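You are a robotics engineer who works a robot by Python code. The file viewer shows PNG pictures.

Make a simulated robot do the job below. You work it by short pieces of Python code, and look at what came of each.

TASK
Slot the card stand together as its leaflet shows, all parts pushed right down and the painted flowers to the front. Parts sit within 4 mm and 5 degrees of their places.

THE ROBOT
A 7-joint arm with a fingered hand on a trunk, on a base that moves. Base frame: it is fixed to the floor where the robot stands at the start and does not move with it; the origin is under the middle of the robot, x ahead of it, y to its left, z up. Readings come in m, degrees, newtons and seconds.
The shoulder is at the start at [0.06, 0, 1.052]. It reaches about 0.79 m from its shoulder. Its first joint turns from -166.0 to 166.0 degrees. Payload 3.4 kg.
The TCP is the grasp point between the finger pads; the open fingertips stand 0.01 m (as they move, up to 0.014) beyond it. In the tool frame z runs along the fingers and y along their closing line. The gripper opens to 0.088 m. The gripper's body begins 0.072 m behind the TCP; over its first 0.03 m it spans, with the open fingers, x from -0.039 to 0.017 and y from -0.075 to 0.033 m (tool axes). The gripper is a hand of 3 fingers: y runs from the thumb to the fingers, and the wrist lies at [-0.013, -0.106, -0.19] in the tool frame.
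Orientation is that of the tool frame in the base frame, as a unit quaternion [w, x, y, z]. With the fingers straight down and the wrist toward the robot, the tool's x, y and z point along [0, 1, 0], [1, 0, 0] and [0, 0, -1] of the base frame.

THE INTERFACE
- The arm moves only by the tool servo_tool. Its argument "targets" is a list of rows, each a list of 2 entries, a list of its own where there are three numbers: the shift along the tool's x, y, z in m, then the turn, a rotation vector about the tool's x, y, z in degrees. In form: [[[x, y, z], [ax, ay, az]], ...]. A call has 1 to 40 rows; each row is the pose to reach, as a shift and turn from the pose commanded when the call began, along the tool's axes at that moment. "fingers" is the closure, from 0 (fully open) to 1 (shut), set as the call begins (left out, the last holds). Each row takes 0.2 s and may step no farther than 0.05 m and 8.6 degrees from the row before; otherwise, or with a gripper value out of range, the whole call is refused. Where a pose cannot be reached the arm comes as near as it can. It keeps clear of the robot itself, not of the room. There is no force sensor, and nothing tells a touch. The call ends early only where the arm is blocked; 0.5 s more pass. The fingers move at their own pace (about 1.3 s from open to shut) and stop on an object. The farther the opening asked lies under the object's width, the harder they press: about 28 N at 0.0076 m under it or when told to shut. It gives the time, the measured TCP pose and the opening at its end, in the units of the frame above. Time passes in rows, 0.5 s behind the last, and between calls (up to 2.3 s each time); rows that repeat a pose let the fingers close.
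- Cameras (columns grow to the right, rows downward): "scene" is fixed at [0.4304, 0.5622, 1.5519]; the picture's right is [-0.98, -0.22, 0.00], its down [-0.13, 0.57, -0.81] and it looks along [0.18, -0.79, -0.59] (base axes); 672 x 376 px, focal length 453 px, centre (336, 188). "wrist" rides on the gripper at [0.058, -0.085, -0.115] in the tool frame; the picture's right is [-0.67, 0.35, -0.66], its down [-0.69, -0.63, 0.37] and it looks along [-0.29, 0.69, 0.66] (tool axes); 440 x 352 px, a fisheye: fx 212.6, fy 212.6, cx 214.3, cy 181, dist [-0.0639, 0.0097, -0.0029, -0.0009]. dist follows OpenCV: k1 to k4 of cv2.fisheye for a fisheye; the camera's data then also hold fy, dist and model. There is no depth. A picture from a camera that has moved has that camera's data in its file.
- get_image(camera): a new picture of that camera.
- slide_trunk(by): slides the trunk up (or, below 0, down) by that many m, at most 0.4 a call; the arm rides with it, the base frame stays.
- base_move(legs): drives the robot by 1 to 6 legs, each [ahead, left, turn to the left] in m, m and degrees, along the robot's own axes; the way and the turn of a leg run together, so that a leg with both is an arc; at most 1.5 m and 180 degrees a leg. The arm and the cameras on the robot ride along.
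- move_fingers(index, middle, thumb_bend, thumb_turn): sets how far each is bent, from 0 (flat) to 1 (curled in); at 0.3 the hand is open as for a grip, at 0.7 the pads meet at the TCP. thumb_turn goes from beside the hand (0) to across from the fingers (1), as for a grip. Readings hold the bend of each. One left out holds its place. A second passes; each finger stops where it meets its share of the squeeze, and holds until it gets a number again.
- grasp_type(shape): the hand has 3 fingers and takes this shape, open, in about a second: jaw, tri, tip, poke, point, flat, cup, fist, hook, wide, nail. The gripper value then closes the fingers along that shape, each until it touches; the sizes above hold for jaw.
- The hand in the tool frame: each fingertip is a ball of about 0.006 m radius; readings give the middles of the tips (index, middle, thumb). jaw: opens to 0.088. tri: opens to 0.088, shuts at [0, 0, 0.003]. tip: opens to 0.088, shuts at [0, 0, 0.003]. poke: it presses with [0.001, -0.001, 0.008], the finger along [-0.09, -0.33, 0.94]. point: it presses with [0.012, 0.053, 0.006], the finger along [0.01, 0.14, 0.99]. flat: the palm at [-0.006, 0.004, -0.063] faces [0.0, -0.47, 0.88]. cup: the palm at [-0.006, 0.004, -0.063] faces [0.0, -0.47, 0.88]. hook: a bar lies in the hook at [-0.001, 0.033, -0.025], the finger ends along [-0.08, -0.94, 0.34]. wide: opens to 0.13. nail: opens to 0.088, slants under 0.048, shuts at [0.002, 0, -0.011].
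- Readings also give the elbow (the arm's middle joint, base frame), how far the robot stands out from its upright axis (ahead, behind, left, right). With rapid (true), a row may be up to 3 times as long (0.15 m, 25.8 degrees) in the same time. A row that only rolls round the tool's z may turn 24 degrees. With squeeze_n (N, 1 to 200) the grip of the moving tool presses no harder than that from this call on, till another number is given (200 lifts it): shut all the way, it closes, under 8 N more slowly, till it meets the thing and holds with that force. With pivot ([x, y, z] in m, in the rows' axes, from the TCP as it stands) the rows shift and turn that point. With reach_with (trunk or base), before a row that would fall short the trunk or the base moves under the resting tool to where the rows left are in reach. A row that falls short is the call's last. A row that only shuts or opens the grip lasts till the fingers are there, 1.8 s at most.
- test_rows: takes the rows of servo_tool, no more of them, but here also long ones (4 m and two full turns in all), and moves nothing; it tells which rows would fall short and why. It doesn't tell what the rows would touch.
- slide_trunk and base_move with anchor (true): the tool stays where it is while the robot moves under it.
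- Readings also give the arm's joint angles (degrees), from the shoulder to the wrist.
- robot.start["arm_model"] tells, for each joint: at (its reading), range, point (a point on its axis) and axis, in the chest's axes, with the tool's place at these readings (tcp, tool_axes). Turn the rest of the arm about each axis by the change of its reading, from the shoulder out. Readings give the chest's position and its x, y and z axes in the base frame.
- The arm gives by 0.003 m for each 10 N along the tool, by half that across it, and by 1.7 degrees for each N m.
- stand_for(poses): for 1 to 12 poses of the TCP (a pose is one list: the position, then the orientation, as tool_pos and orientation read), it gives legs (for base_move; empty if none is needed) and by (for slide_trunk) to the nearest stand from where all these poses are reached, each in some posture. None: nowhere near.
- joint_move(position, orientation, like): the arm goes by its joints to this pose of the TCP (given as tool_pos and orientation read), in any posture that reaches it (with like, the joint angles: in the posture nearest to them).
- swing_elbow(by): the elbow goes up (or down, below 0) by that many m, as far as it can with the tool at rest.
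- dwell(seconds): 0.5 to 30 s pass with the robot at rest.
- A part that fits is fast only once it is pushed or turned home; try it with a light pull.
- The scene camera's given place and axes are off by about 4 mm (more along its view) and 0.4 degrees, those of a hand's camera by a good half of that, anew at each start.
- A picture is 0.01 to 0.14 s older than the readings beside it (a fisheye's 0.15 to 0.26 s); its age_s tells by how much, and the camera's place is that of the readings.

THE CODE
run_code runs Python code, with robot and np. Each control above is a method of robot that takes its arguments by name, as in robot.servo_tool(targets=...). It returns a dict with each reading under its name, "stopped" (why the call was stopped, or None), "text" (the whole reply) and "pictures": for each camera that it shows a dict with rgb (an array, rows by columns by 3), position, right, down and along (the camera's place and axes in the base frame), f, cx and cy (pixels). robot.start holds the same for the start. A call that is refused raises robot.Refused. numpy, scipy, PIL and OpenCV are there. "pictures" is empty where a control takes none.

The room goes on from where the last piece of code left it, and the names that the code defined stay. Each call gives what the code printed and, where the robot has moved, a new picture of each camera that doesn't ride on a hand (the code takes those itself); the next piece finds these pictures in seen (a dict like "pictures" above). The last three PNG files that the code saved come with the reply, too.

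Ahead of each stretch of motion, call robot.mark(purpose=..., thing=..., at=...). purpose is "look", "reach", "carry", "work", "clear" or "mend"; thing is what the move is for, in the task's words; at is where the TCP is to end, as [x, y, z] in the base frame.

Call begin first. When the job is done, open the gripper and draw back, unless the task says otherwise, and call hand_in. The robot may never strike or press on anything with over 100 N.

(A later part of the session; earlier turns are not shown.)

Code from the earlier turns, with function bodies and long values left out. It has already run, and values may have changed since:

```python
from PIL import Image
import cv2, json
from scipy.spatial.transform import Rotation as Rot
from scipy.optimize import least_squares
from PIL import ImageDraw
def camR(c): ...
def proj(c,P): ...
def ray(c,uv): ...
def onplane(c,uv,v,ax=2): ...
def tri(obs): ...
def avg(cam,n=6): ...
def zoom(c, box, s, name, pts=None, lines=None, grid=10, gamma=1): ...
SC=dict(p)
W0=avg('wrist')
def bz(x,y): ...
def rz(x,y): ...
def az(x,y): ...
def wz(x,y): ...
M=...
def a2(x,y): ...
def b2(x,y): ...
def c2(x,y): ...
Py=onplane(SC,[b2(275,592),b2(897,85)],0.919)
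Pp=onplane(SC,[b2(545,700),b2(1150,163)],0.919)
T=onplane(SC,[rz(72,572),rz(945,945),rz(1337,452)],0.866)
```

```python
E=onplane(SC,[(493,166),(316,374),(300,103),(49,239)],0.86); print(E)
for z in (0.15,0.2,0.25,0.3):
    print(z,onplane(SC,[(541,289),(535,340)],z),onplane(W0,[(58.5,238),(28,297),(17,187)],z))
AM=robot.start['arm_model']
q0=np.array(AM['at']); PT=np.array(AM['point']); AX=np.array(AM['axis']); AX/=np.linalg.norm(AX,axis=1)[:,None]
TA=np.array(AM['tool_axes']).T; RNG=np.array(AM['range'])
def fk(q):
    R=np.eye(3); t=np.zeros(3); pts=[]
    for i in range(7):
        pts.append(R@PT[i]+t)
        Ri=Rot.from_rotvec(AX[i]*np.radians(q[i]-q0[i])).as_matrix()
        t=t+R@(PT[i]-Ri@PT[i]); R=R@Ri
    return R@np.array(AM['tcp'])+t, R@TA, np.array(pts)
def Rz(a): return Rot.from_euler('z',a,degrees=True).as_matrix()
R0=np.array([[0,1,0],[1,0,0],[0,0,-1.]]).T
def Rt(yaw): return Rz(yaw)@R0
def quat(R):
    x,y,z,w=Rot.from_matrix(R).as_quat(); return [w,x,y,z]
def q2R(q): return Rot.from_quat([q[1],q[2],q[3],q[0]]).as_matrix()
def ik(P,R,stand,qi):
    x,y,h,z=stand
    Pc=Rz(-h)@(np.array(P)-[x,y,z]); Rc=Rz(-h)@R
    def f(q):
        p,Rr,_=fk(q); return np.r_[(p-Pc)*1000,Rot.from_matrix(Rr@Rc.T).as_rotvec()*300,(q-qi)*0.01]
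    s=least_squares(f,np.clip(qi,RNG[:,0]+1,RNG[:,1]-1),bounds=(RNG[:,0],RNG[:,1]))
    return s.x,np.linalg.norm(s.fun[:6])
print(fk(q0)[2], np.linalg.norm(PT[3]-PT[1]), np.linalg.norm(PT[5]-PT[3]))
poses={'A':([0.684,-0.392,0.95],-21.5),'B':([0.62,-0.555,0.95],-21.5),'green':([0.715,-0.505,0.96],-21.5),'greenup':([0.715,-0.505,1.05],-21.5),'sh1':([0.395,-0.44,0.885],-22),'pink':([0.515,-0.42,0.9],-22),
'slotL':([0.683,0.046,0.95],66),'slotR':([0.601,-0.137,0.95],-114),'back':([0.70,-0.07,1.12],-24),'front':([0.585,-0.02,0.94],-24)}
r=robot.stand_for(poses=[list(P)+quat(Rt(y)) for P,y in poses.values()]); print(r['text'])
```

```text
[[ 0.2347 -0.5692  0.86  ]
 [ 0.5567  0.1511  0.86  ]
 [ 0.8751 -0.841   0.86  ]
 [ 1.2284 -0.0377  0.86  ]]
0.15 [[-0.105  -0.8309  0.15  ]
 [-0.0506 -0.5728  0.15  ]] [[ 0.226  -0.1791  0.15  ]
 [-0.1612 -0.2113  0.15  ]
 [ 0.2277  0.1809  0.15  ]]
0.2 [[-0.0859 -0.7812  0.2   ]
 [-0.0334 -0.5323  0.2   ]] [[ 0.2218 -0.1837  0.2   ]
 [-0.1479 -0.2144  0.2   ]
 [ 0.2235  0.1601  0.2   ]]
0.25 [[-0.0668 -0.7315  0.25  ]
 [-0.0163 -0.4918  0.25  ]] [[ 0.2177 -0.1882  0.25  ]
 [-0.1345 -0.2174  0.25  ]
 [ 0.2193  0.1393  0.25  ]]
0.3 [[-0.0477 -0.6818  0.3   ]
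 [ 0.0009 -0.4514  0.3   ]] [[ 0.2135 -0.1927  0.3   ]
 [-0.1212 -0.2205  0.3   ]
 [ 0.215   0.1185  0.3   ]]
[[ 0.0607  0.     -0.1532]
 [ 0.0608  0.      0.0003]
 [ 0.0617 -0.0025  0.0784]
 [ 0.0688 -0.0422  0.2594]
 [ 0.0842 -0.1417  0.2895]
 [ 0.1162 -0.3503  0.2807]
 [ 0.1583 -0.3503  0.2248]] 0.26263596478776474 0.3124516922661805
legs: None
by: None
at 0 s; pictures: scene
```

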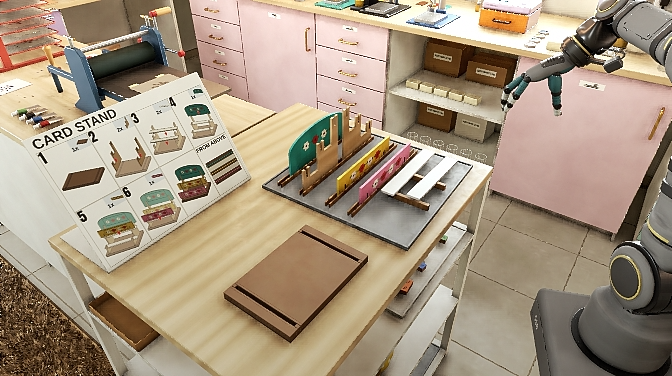

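```python
TY=-24.1
def uv2xy(u,v): return (Rz(TY)@[u,v,0])[:2]
def best_ik(P,R,stand,n=12,seed=0):
    rng=np.random.default_rng(seed); out=[]
    for i in range(n):
        qi=q0 if i==0 else rng.uniform(RNG[:,0]*0.7,RNG[:,1]*0.7)
        q,e=ik(P,R,stand,qi)
        m=np.min(np.minimum(q-RNG[:,0],RNG[:,1]-q))
        out.append((round(e,1),round(m),q.round(0)))
    return out
for su,sv in ((0.165,-0.08),):
    stand=(*uv2xy(su,sv),TY,1.11)
    print(stand)
    for k,(P,y) in poses.items():
        q,e=ik(P,Rt(y),stand,q0); print(k,q.round(0),round(e,1),fk(q)[2][3].round(2))
for k,(P,y) in poses.items():
    r=robot.stand_for(poses=[list(P)+quat(Rt(y))]); print(k,r['text'].replace('\n',' '))
r=robot.stand_for(poses=[list(P)+quat(Rt(y)) for k,(P,y) in poses.items() if k in('A','B','green')]); print(r['text'])
```

```text
(np.float64(0.1179512024129413), np.float64(-0.14040126014157198), -24.1, 1.11)
A [-10.  38. -15.  90.  34.  19. -31.] 0.0 [0.25 0.02 0.19]
B [ 19.  47.  -5.  73.  37.  31. -51.] 0.0 [ 0.26 -0.07  0.15]
green [  5.  57. -13.  54.  31.  36. -31.] 0.0 [ 0.3  -0.03  0.11]
greenup [  6.  52. -13.  45.  25.  49. -24.] 0.0 [ 0.29 -0.03  0.13]
sh1 [  42.   19.    1.  137.  102.   24. -139.] 0.0 [ 0.15 -0.08  0.24]
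pink [  20.   24.    1.  124.  103.   13. -121.] 0.0 [ 0.19 -0.05  0.23]
slotL [-24.  46.  19.  77.  25.  39. -72.] 0.0 [0.25 0.1  0.16]
slotR [ 95. -84.  91.  82.  47.  92.  93.] 0.0 [0.12 0.25 0.03]
back [-36.  23.   6.  79. -32.  54.  55.] 0.0 [0.17 0.08 0.23]
front [ 61. -74.  94. 118.  75.  43.   5.] 0.0 [-0.03  0.24  0.07]
A legs: [[0.075, -0.15, 0.0], [0.0, 0.0, -15.0]] by: 0.0
B legs: [[0.0, -0.375, 0.0], [0.0, 0.0, -15.0]] by: 0.0
green legs: [[0.3, -0.9, 0.0], [0.0, 0.0, -15.0]] by: 0.0
greenup legs: [[0.3, -0.9, 0.0], [0.0, 0.0, -15.0]] by: 0.0
sh1 legs: [[0.075, 0.0, 0.0]] by: 0.0
pink legs: [[0.075, -0.075, 0.0]] by: 0.0
slotL legs: [[0.15, 0.0, 0.0], [0.0, 0.0, -15.0]] by: 0.0
slotR legs: [[0.15, 0.0, 0.0], [0.0, 0.0, -15.0]] by: 0.0
back legs: [[0.15, 0.0, 0.0], [0.0, 0.0, -15.0]] by: 0.0
front legs: [] by: 0.0
legs: None
by: None
at 0 s; pictures: scene
```

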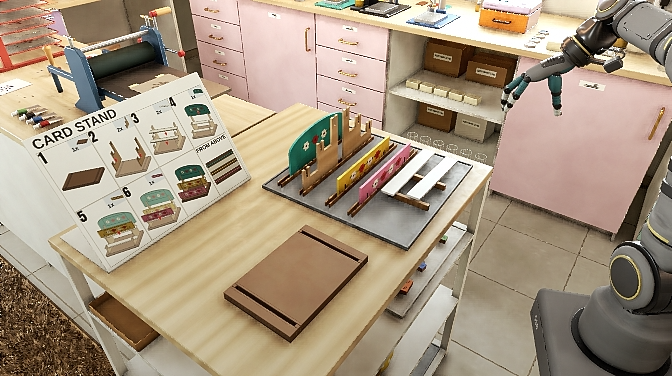

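```python
robot.mark(purpose='reach',thing='first side panel',at=[0.684,-0.392,0.95])
r=robot.base_move(legs=[[0.140,-0.112,-24.0]]); print(r['text'])
r=robot.slide_trunk(by=0.05); print(r['text'])
W1=avg('wrist'); print({k:v for k,v in W1.items() if k!='rgb'})
zoom(W1,(0,0,440,352),3,'w.png',grid=20)
```

```text
time_s: 1.9
tool_pos: [0.1776, -0.5345, 1.1424]
orientation: [0.0, 0.838, 0.546, 0.001]
opening: 0.0875
shape: jaw
bend: [0.3, 0.3, 0.3, 0.97]
fingertips: [[0.0047, 0.0488, 0.0021], [-0.0092, 0.0497, 0.0027], [-0.0001, -0.0505, 0.0007]]
joint angles: [72.9, 1.8, -8.3, 90.6, 37.2, 82.8, -84.5]
elbow: [0.1591, -0.2022, 1.3098]
trunk travel left (down, up): [-0.525, 0.065]
robot x, y, heading: [0.1096, -0.1377, -23.4]
stands out: [0.284, 0.271, 0.279, 0.388]
chest position: [0.1122, -0.1368, 1.0518]
chest axes: [[0.9154, -0.4025, 0.0007], [0.4025, 0.9154, 0.0], [-0.0006, 0.0002, 1.0]]
time_s: 3.0
tool_pos: [0.1779, -0.5337, 1.1916]
orientation: [0.001, 0.837, 0.547, 0.001]
opening: 0.0875
shape: jaw
bend: [0.3, 0.3, 0.3, 0.97]
fingertips: [[0.0047, 0.0488, 0.0021], [-0.0092, 0.0497, 0.0027], [-0.0001, -0.0505, 0.0007]]
joint angles: [72.6, 1.9, -8.7, 90.4, 37.2, 82.9, -84.4]
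elbow: [0.1567, -0.2033, 1.3583]
trunk travel left (down, up): [-0.575, 0.015]
robot x, y, heading: [0.1096, -0.1376, -23.4]
stands out: [0.284, 0.271, 0.279, 0.389]
chest position: [0.1107, -0.1366, 1.1002]
chest axes: [[0.9156, -0.4021, 0.0008], [0.4021, 0.9156, 0.0], [-0.0007, 0.0003, 1.0]]
{'position': array([ 0.1222, -0.4467,  1.3064]), 'right': array([ 0.0492, -0.753 ,  0.6563]), 'down': array([-0.8511, -0.3755, -0.367 ]), 'along': array([ 0.5226, -0.5405, -0.6593]), 'f': 212.6, 'cx': 214.3, 'cy': 181.0, 'fy': 212.6, 'dist': array([-0.0639,  0.0097, -0.0029, -0.0009]), 'model': 'fisheye', 'age_s': 0.194}
at 3 s; pictures: scene, w.png
```

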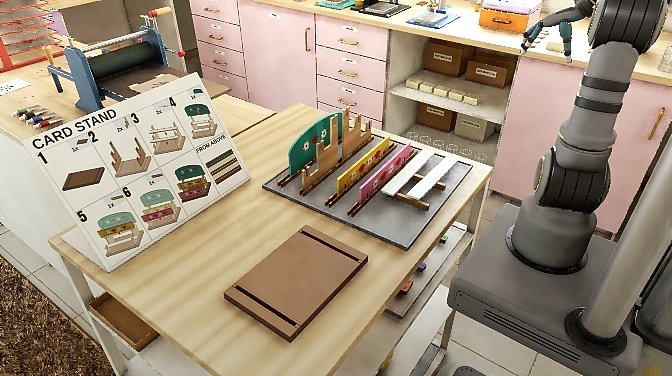

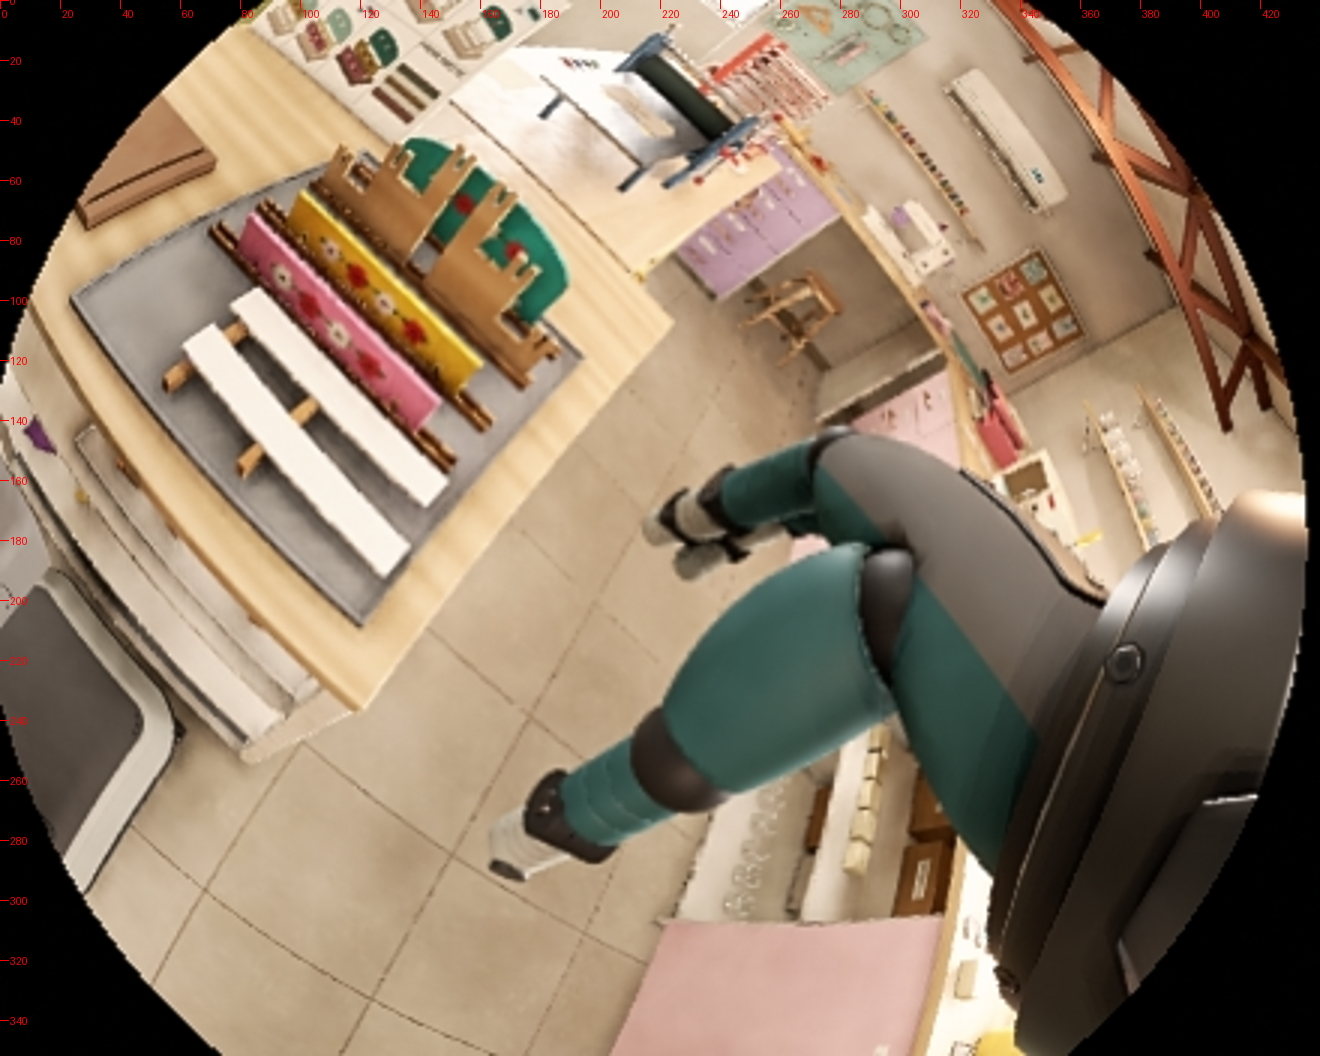

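```python
from scipy.spatial.transform import Slerp
from scipy.interpolate import CubicSpline
CMD=[np.array(r['tool_pos']),q2R(r['orientation'])]
LOG=[]
def rows_for(poses):
    P0,Rc=CMD
    return [[[float(x) for x in Rc.T@(P-P0)],[float(x) for x in np.degrees(Rot.from_matrix(Rc.T@R).as_rotvec())]] for P,R in poses]
def path(wps,v=0.04,w=7.0,blend=0.03,acc=0.35,vend=None):
    # wps: list of (P,R); rounded polyline with ramped speed
    Ps=np.array([CMD[0]]+[np.array(p,float) for p,_ in wps]); Rs=Rot.from_matrix([CMD[1]]+[R for _,R in wps])
    seg=[max(np.linalg.norm(Ps[i+1]-Ps[i]),np.degrees((Rs[i].inv()*Rs[i+1]).magnitude())*v/w,1e-6) for i in range(len(wps))]
    s=np.r_[0,np.cumsum(seg)]; L=s[-1]; sl=Slerp(s,Rs)
    def pos(t):
        b=min(blend,t,L-t); ts=np.linspace(t-b,t+b,21)
        return np.array([np.interp(ts,s,Ps[:,k]).mean() for k in range(3)])
    n=1
    while True:
        st=np.minimum(np.minimum(acc*np.arange(1,n+1),acc*np.arange(n,0,-1)),1)*v
        if st.sum()>=L: break
        n+=1
    ts=np.minimum(np.cumsum(st)*L/st.sum(),L)
    return [(pos(t),sl(t).as_matrix()) for t in ts]
def run(poses,**kw):
    r=robot.servo_tool(targets=rows_for(poses),**kw)
    CMD[0],CMD[1]=np.array(poses[-1][0],float),poses[-1][1]
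    e=np.array(r['tool_pos'])-CMD[0]; er=np.degrees(Rot.from_matrix(q2R(r['orientation'])@CMD[1].T).as_rotvec())
    LOG.append((CMD[0].copy(),CMD[1].copy(),r))
    print('t',r['time_s'],'n',len(poses),'pos',r['tool_pos'],'err mm',(e*1000).round(1),'deg',er.round(2),'open',r['opening'],'stopped',r['stopped'],'q',r['joint angles'],'chest z',r['chest position'][2])
    return r
def test(poses):
    t=robot.test_rows(targets=rows_for(poses)); print(t['text']); return t
def shot(name=None,n=4):
    c=avg('wrist',n); c['cmd']=(CMD[0].copy(),CMD[1].copy()); c['r']=LOG[-1][2] if LOG else None
    if name: zoom(c,(0,0,440,352),3,name,grid=20)
    return c
RY=-21.5
ps=path([([0.50,-0.44,1.08],Rt(RY))])
test(ps)
robot.mark(purpose='reach',thing='first side panel',at=[0.684,-0.392,0.95])
r=run(ps,fingers=0.5); print(r['text'])
W2=shot('w.png')
```

```text
every row is in reach
fingertips at the last pose, as now bent (base frame): [[0.548, -0.455, 1.078], [0.544, -0.468, 1.077], [0.454, -0.423, 1.079]]
t 6.2 n 11 pos [0.4993, -0.4396, 1.0797] err mm [-0.7  0.4 -0.3] deg [-0.16  0.03 -0.26] open 0.0436 stopped None q [44.9, 1.8, 21.4, 111.4, 25.4, 35.3, -42.4] chest z 1.1001
time_s: 6.2
tool_pos: [0.4993, -0.4396, 1.0797]
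orientation: [0.001, 0.828, 0.561, -0.001]
opening: 0.0436
shape: jaw
bend: [0.5, 0.51, 0.51, 1.0]
fingertips: [[0.0055, 0.0279, 0.0029], [-0.0086, 0.0267, 0.0032], [0.0004, -0.0294, 0.0023]]
joint angles: [44.9, 1.8, 21.4, 111.4, 25.4, 35.3, -42.4]
elbow: [0.1908, -0.196, 1.36]
joints allow a turn about the tool's z of: [20.0, -120.0]
trunk travel left (down, up): [-0.575, 0.015]
robot x, y, heading: [0.1096, -0.1376, -23.4]
stands out: [0.534, 0.271, 0.279, 0.276]
chest position: [0.1112, -0.1365, 1.1001]
chest axes: [[0.9156, -0.4021, 0.0004], [0.4021, 0.9156, -0.0003], [-0.0003, 0.0005, 1.0]]
at 6 s; pictures: scene, w.png
```

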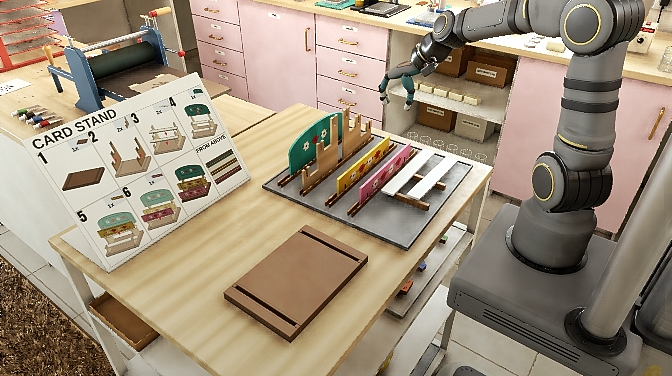

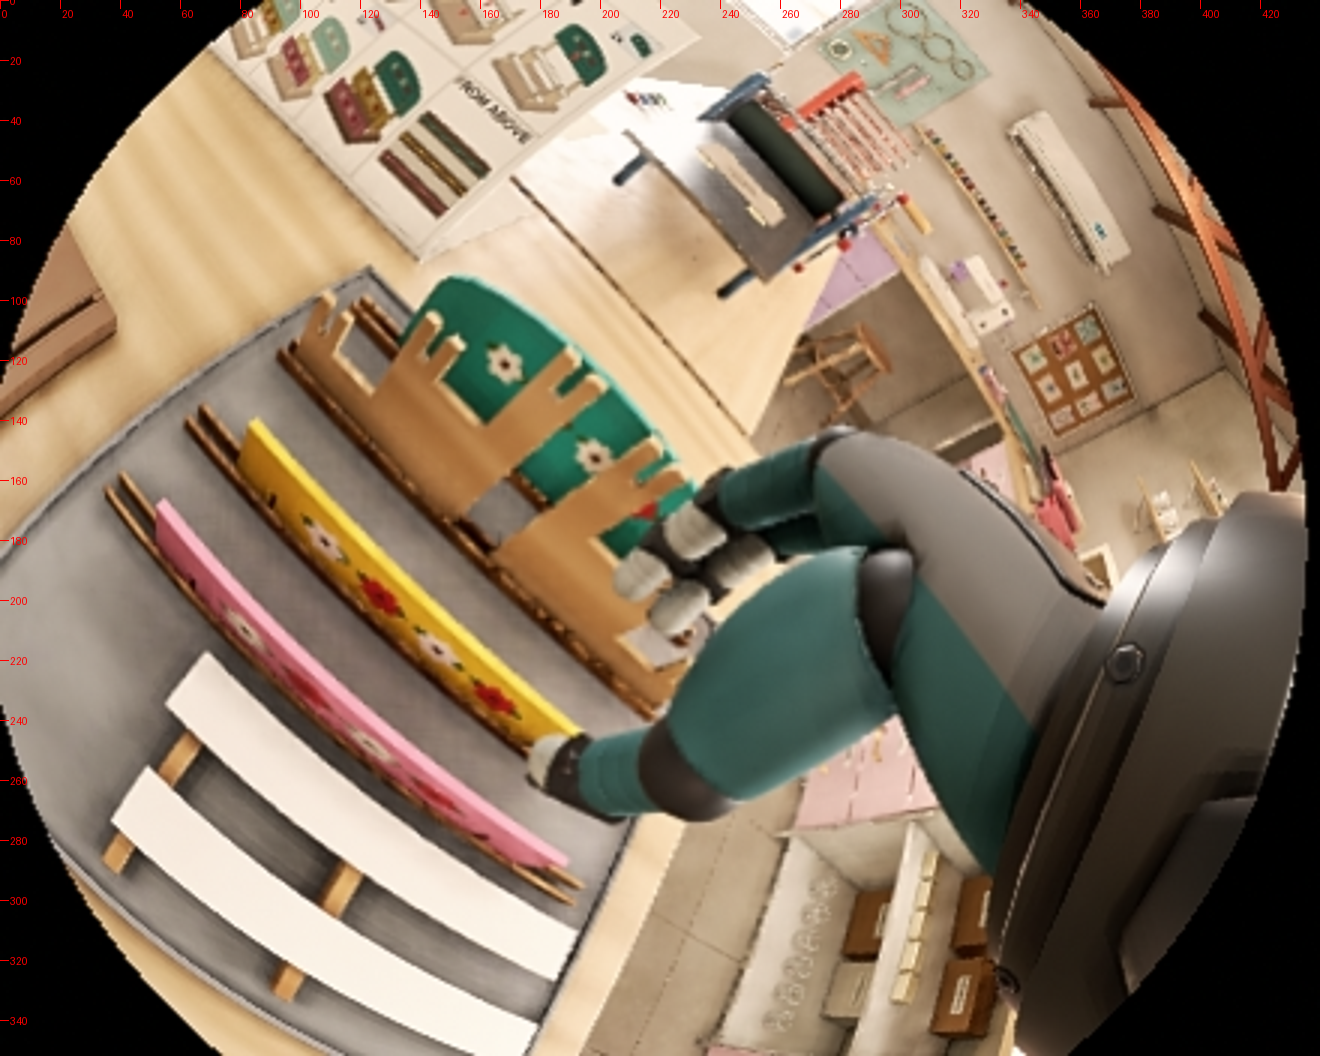

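```python
def rect(c,O,e1,e2,r1,r2,res,name=None,grid=0.01,lines=None,gamma=1):
    a=np.arange(r1[0],r1[1],res)+res/2; b=np.arange(r2[1],r2[0],-res)-res/2
    A,B=np.meshgrid(a,b); O=np.array(O,float);e1=np.array(e1,float);e2=np.array(e2,float)
    P=O+A[...,None]*e1+B[...,None]*e2
    uv=proj(c,P.reshape(-1,3)).reshape(*A.shape,2).astype(np.float32)-0.5
    out=cv2.remap(c['rgb'],uv[...,0],uv[...,1],cv2.INTER_CUBIC)
    if gamma!=1: out=(255*(out/255.)**gamma).astype(np.uint8)
    im=Image.fromarray(out); d=ImageDraw.Draw(im,'RGBA')
    f=lambda x,y:((x-r1[0])/res,(r2[1]-y)/res)
    if grid:
        for x in np.arange(np.ceil(r1[0]/grid),r1[1]/grid)*grid:
            X,_=f(x,0); d.line([(X,0),(X,im.size[1])],fill=(0,0,255,40)); d.text((X+2,2),'%d'%round(x*1000),fill=(255,0,0))
        for y in np.arange(np.ceil(r2[0]/grid),r2[1]/grid)*grid:
            _,Y=f(0,y); d.line([(0,Y),(im.size[0],Y)],fill=(0,0,255,40)); d.text((2,Y-10),'%d'%round(y*1000),fill=(255,0,0))
    if lines is not None:
        for L in lines:
            Q=np.array(L)-O; d.line([f(q@e1,q@e2) for q in Q],fill=(0,255,255,255))
    if name: im.save(name)
    return im
zoom(W2,(85,85,245,225),8,'a.png')
ru=Rz(RY)@[1,0,0]; rv=Rz(RY)@[0,1,0]; ez=np.array([0,0,1.])
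rect(W2,np.array([0.684,-0.392,0])-0.003*ru,-rv,ez,(-0.09,0.19),(0.85,1.04),0.0002,'b.png')
zoom(W1,(15,35,200,215),7,'c.png')
```

```text
at 6 s; pictures: a.png, b.png, c.png
```

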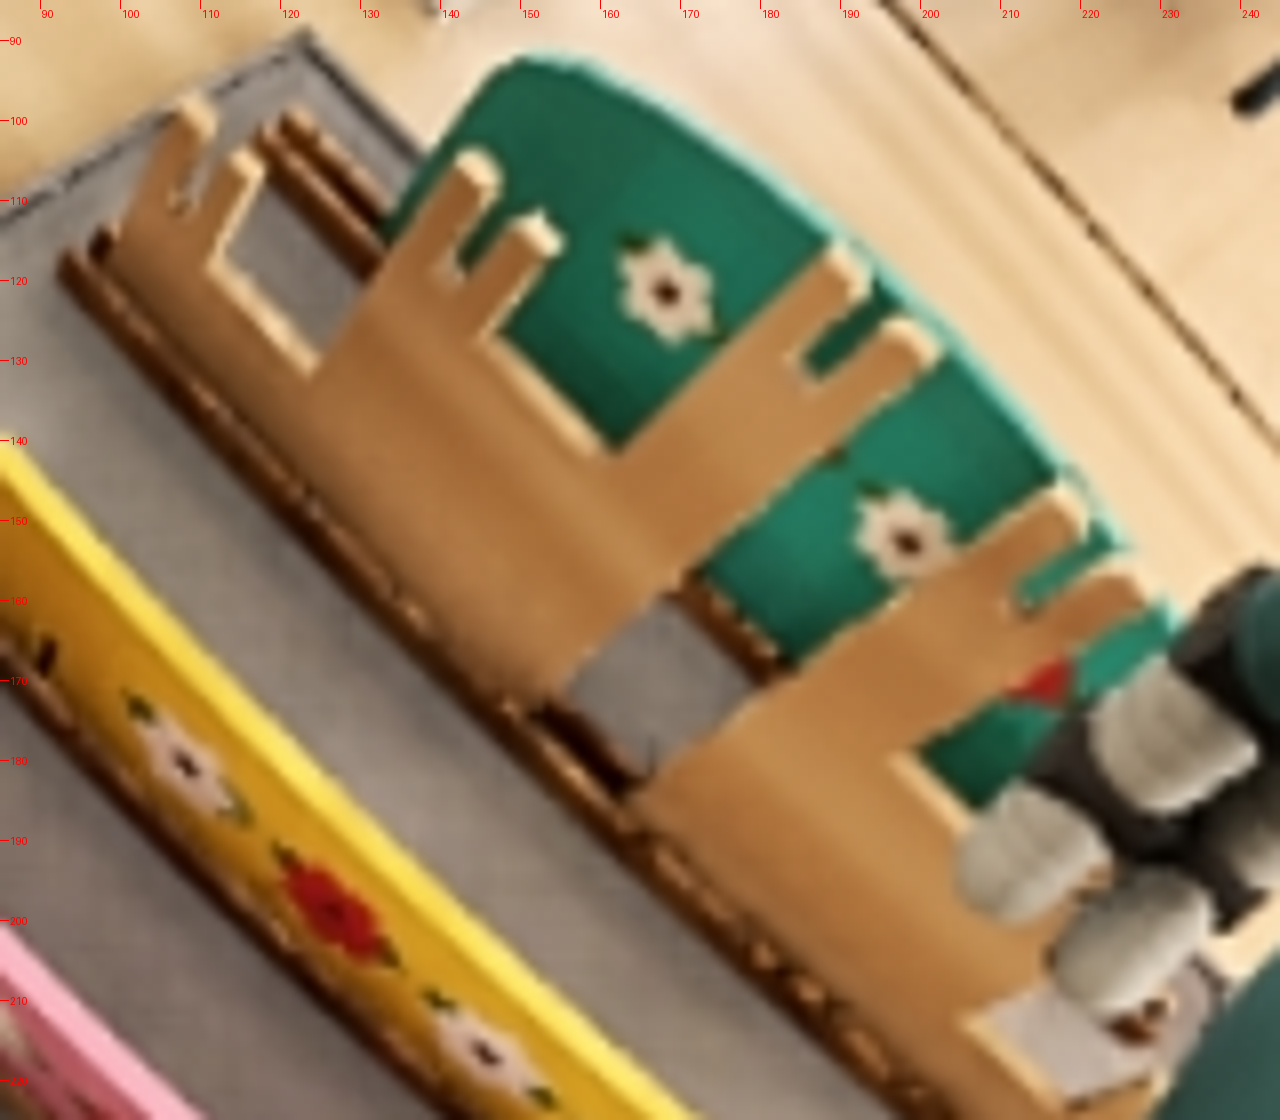

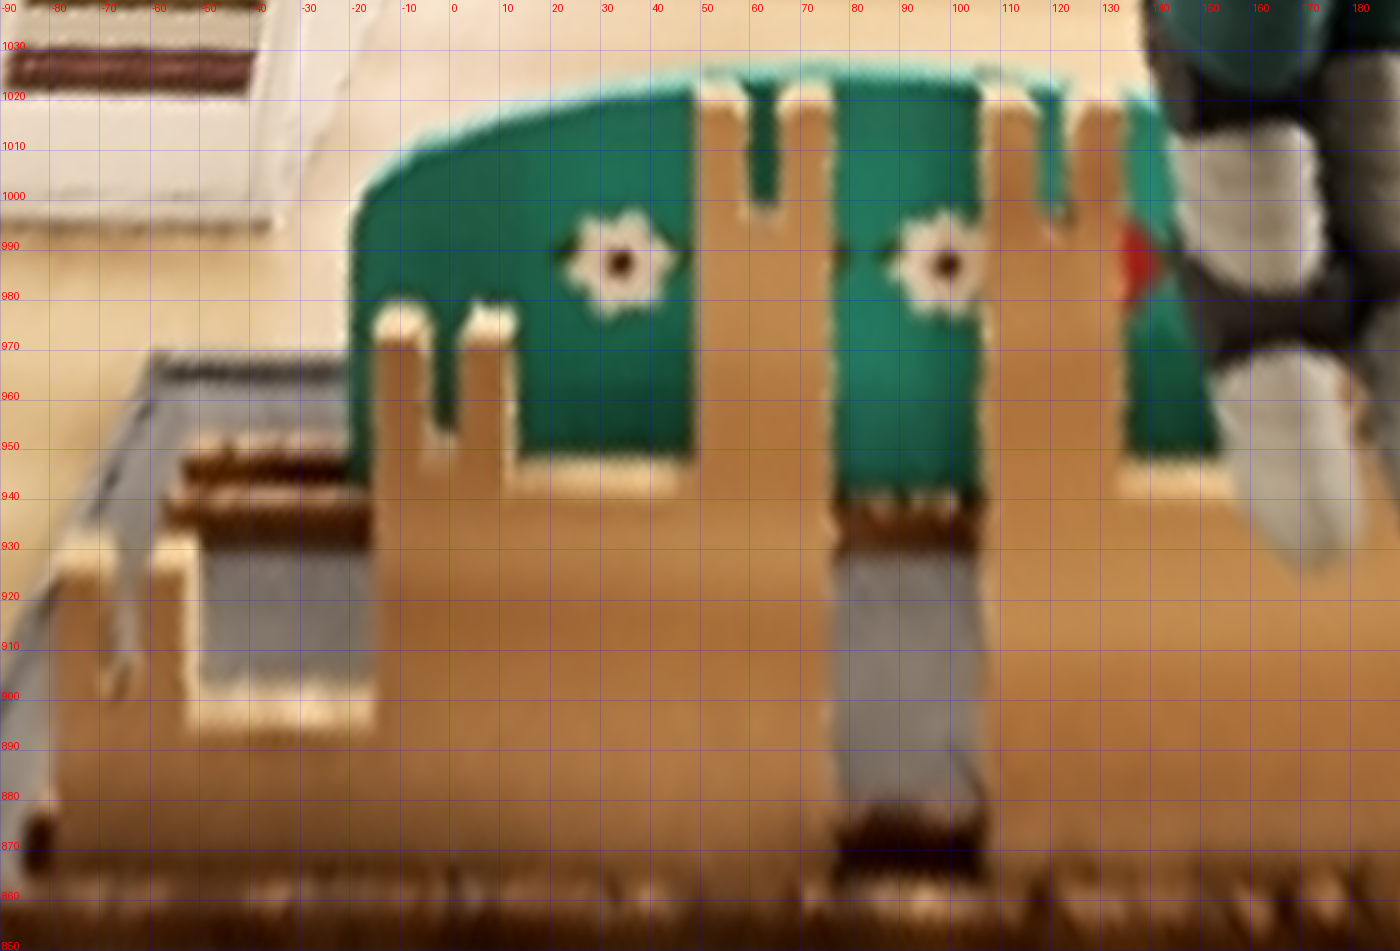

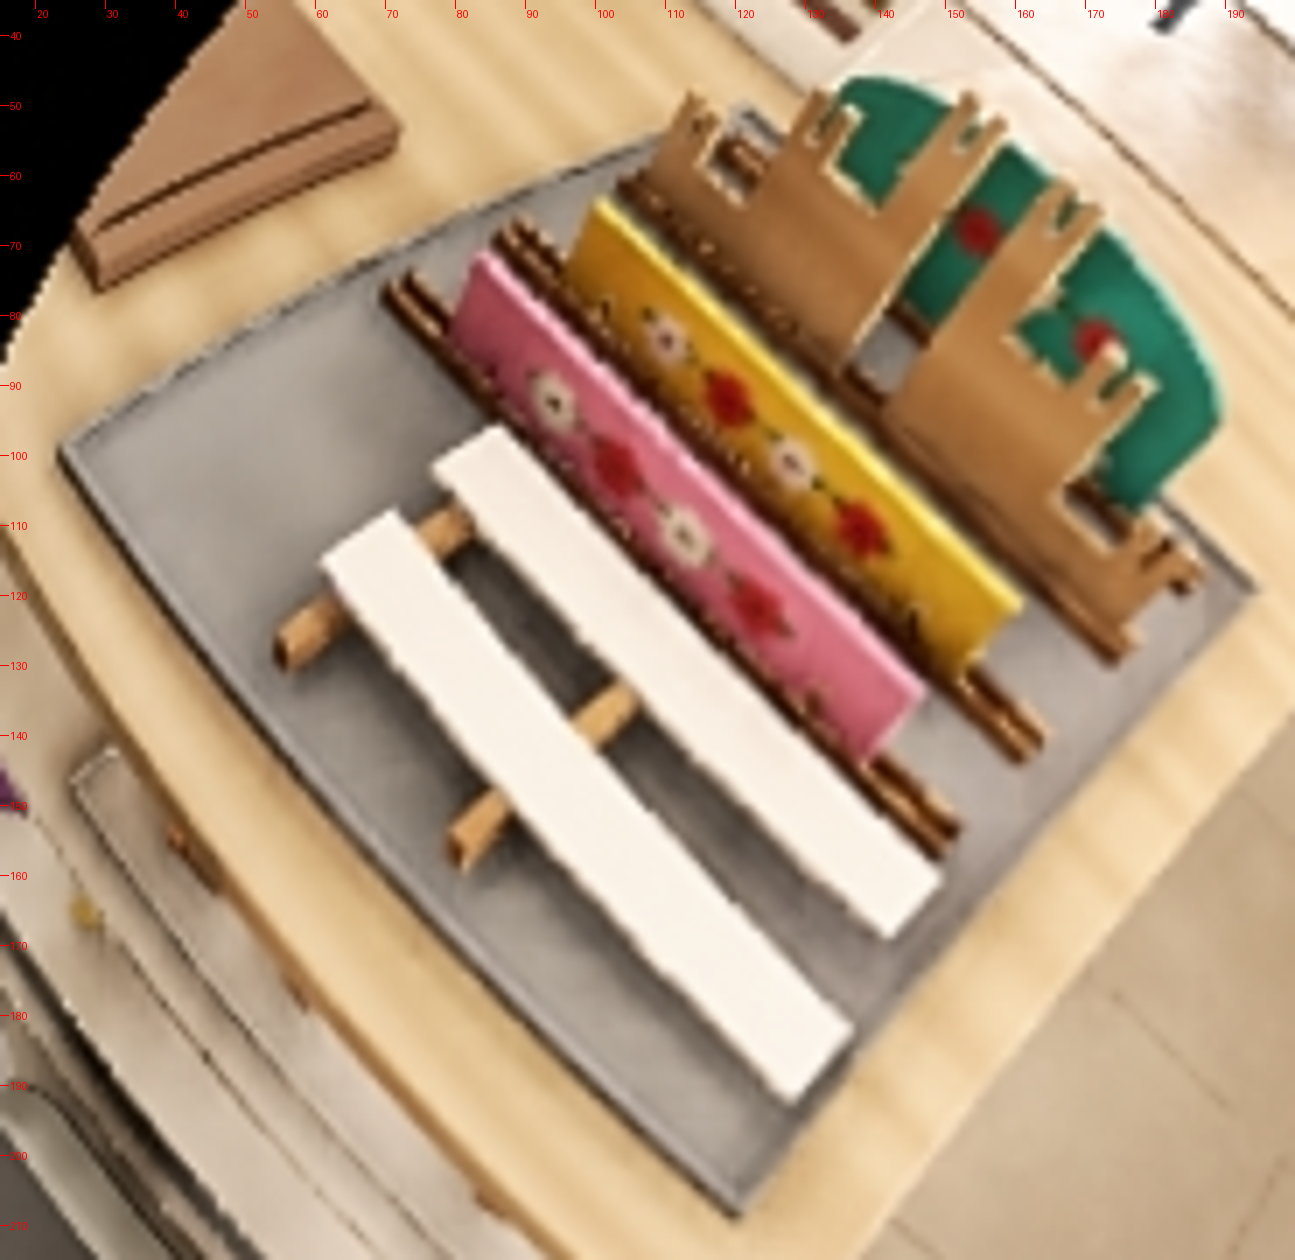

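```python
from matplotlib.path import Path as MPath
```

```text
Traceback (most recent call last):
  File "code12", line 2, in <module>
    from matplotlib.path import Path as MPath
ModuleNotFoundError: No module named 'matplotlib'
at 6 s; pictures: none, as the robot has not moved
```

```python
def c3(x,y): return (15+x/7,35+y/7)
def w3(x,y): return (x/3,y/3)
for k,o in {'sh2 L far':[(SC,c2(135,595)),(W1,c3(500,423)),(W2,w3(206,651))],'sh2 L near':[(SC,c2(280,645)),(W1,c3(430,467)),(W2,w3(165,704))],
'sh2 R far':[(SC,c2(640,103)),(W1,c3(945,880)),(W2,w3(578,932))],'sh2 R near':[(SC,c2(785,145)),(W1,c3(890,940)),(W2,w3(556,982))],
'sh1 L far':[(SC,c2(440,642)),(W1,c3(393,508)),(W2,w3(149,765))],'sh1 L near':[(SC,c2(590,692)),(W1,c3(319,560)),(W2,w3(111,821))],
'sh1 R far':[(SC,c2(915,195)),(W1,c3(855,1028)),(W2,w3(539,1024))],'sh1 R near':[(SC,c2(1062,238)),(W1,c3(793,1103))],
'pink TL':[(SC,b2(540,692)),(W1,c3(483,250)),(W2,w3(162,502))],'pink TR':[(SC,b2(1143,158)),(W1,c3(922,688)),(W2,w3(568,861))],
'yel TL':[(SC,b2(272,586)),(W1,c3(600,200)),(W2,w3(255,421))],'yel TR':[(SC,b2(888,75)),(W1,c3(1020,604))],
'gr fl1':[(SC,a2(316,550)),(W2,(85+667/8,85+293/8))],'gr fl3':[(SC,a2(530,398)),(W2,(85+908/8,85+542/8))],
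}.items():
    P,e=tri(o); print(k,P,(Rz(-RY)@P),e)
rect(W1,np.array([0.515,-0.42,0])-0.003*ru,-rv,ez,(-0.15,0.15),(0.85,0.94),0.0002,'a.png')
rect(W2,np.array([0.576,-0.445,0])-0.003*ru,-rv,ez,(-0.15,0.15),(0.85,0.94),0.0002,'b.png')
rect(SC,np.array([0.7145,-0.505,0])-0.003*ru,-rv,ez,(-0.15,0.15),(0.85,1.0),0.0002,'c.png')
```

```text
sh2 L far [ 0.5152 -0.3457  0.8909] [ 0.6061 -0.1328  0.8909] [array([1.65, 0.58]), array([-0.37, -0.06]), array([ 1.71, -2.7 ])]
sh2 L near [ 0.4826 -0.3329  0.8916] [ 0.5711 -0.1329  0.8916] [array([2.16, 0.93]), array([ 0.18, -0.56]), array([ 1.39, -2.72])]
sh2 R far [ 0.4242 -0.5808  0.8833] [ 0.6075 -0.3849  0.8833] [array([2.35, 0.48]), array([-0.49, -0.3 ]), array([ 1.35, -3.16])]
sh2 R near [ 0.3903 -0.5663  0.8855] [ 0.5707 -0.3838  0.8855] [array([2.18, 0.25]), array([-0.42, -0.4 ]), array([ 0.94, -2.77])]
sh1 L far [ 0.4517 -0.3324  0.8991] [ 0.5421 -0.1437  0.8991] [array([1.85, 0.51]), array([ 0.08, -0.35]), array([ 0.93, -2.59])]
sh1 L near [ 0.4195 -0.3195  0.9004] [ 0.5074 -0.1435  0.9004] [array([2.49, 0.82]), array([ 0.38, -0.96]), array([ 1.07, -2.64])]
sh1 R far [ 0.359  -0.5643  0.8766] [ 0.5408 -0.3934  0.8766] [array([2.23, 0.43]), array([-0.57, -0.73]), array([ 1.42, -2.38])]
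sh1 R near [ 0.3283 -0.554   0.8738] [ 0.5085 -0.3952  0.8738] [array([0.98, 0.88]), array([ 1.02, -1.17])]
pink TL [ 0.5612 -0.2989  0.9221] [ 0.6317 -0.0724  0.9221] [array([1.69, 0.71]), array([-0.19,  0.29]), array([ 1.61, -3.43])]
pink TR [ 0.4644 -0.5408  0.9211] [ 0.6303 -0.333   0.9211] [array([ 1.38, -0.25]), array([-0.54,  0.49]), array([ 0.38, -2.91])]
yel TL [ 0.622  -0.3236  0.9214] [ 0.6973 -0.0731  0.9214] [array([1.18, 0.79]), array([-0.22,  0.23]), array([ 1.61, -2.41])]
yel TR [ 0.5302 -0.5682  0.9188] [ 0.7015 -0.3344  0.9188] [array([0.02, 0.04]), array([ 0.04, -0.03])]
gr fl1 [ 0.736  -0.4437  0.9298] [ 0.8474 -0.143   0.9298] [array([0.58, 0.94]), array([ 1.17, -1.04])]
gr fl3 [ 0.706  -0.5223  0.9291] [ 0.8483 -0.2272  0.9291] [array([0.6, 1. ]), array([ 1.27, -1.12])]
at 6 s; pictures: a.png, b.png, c.png
```

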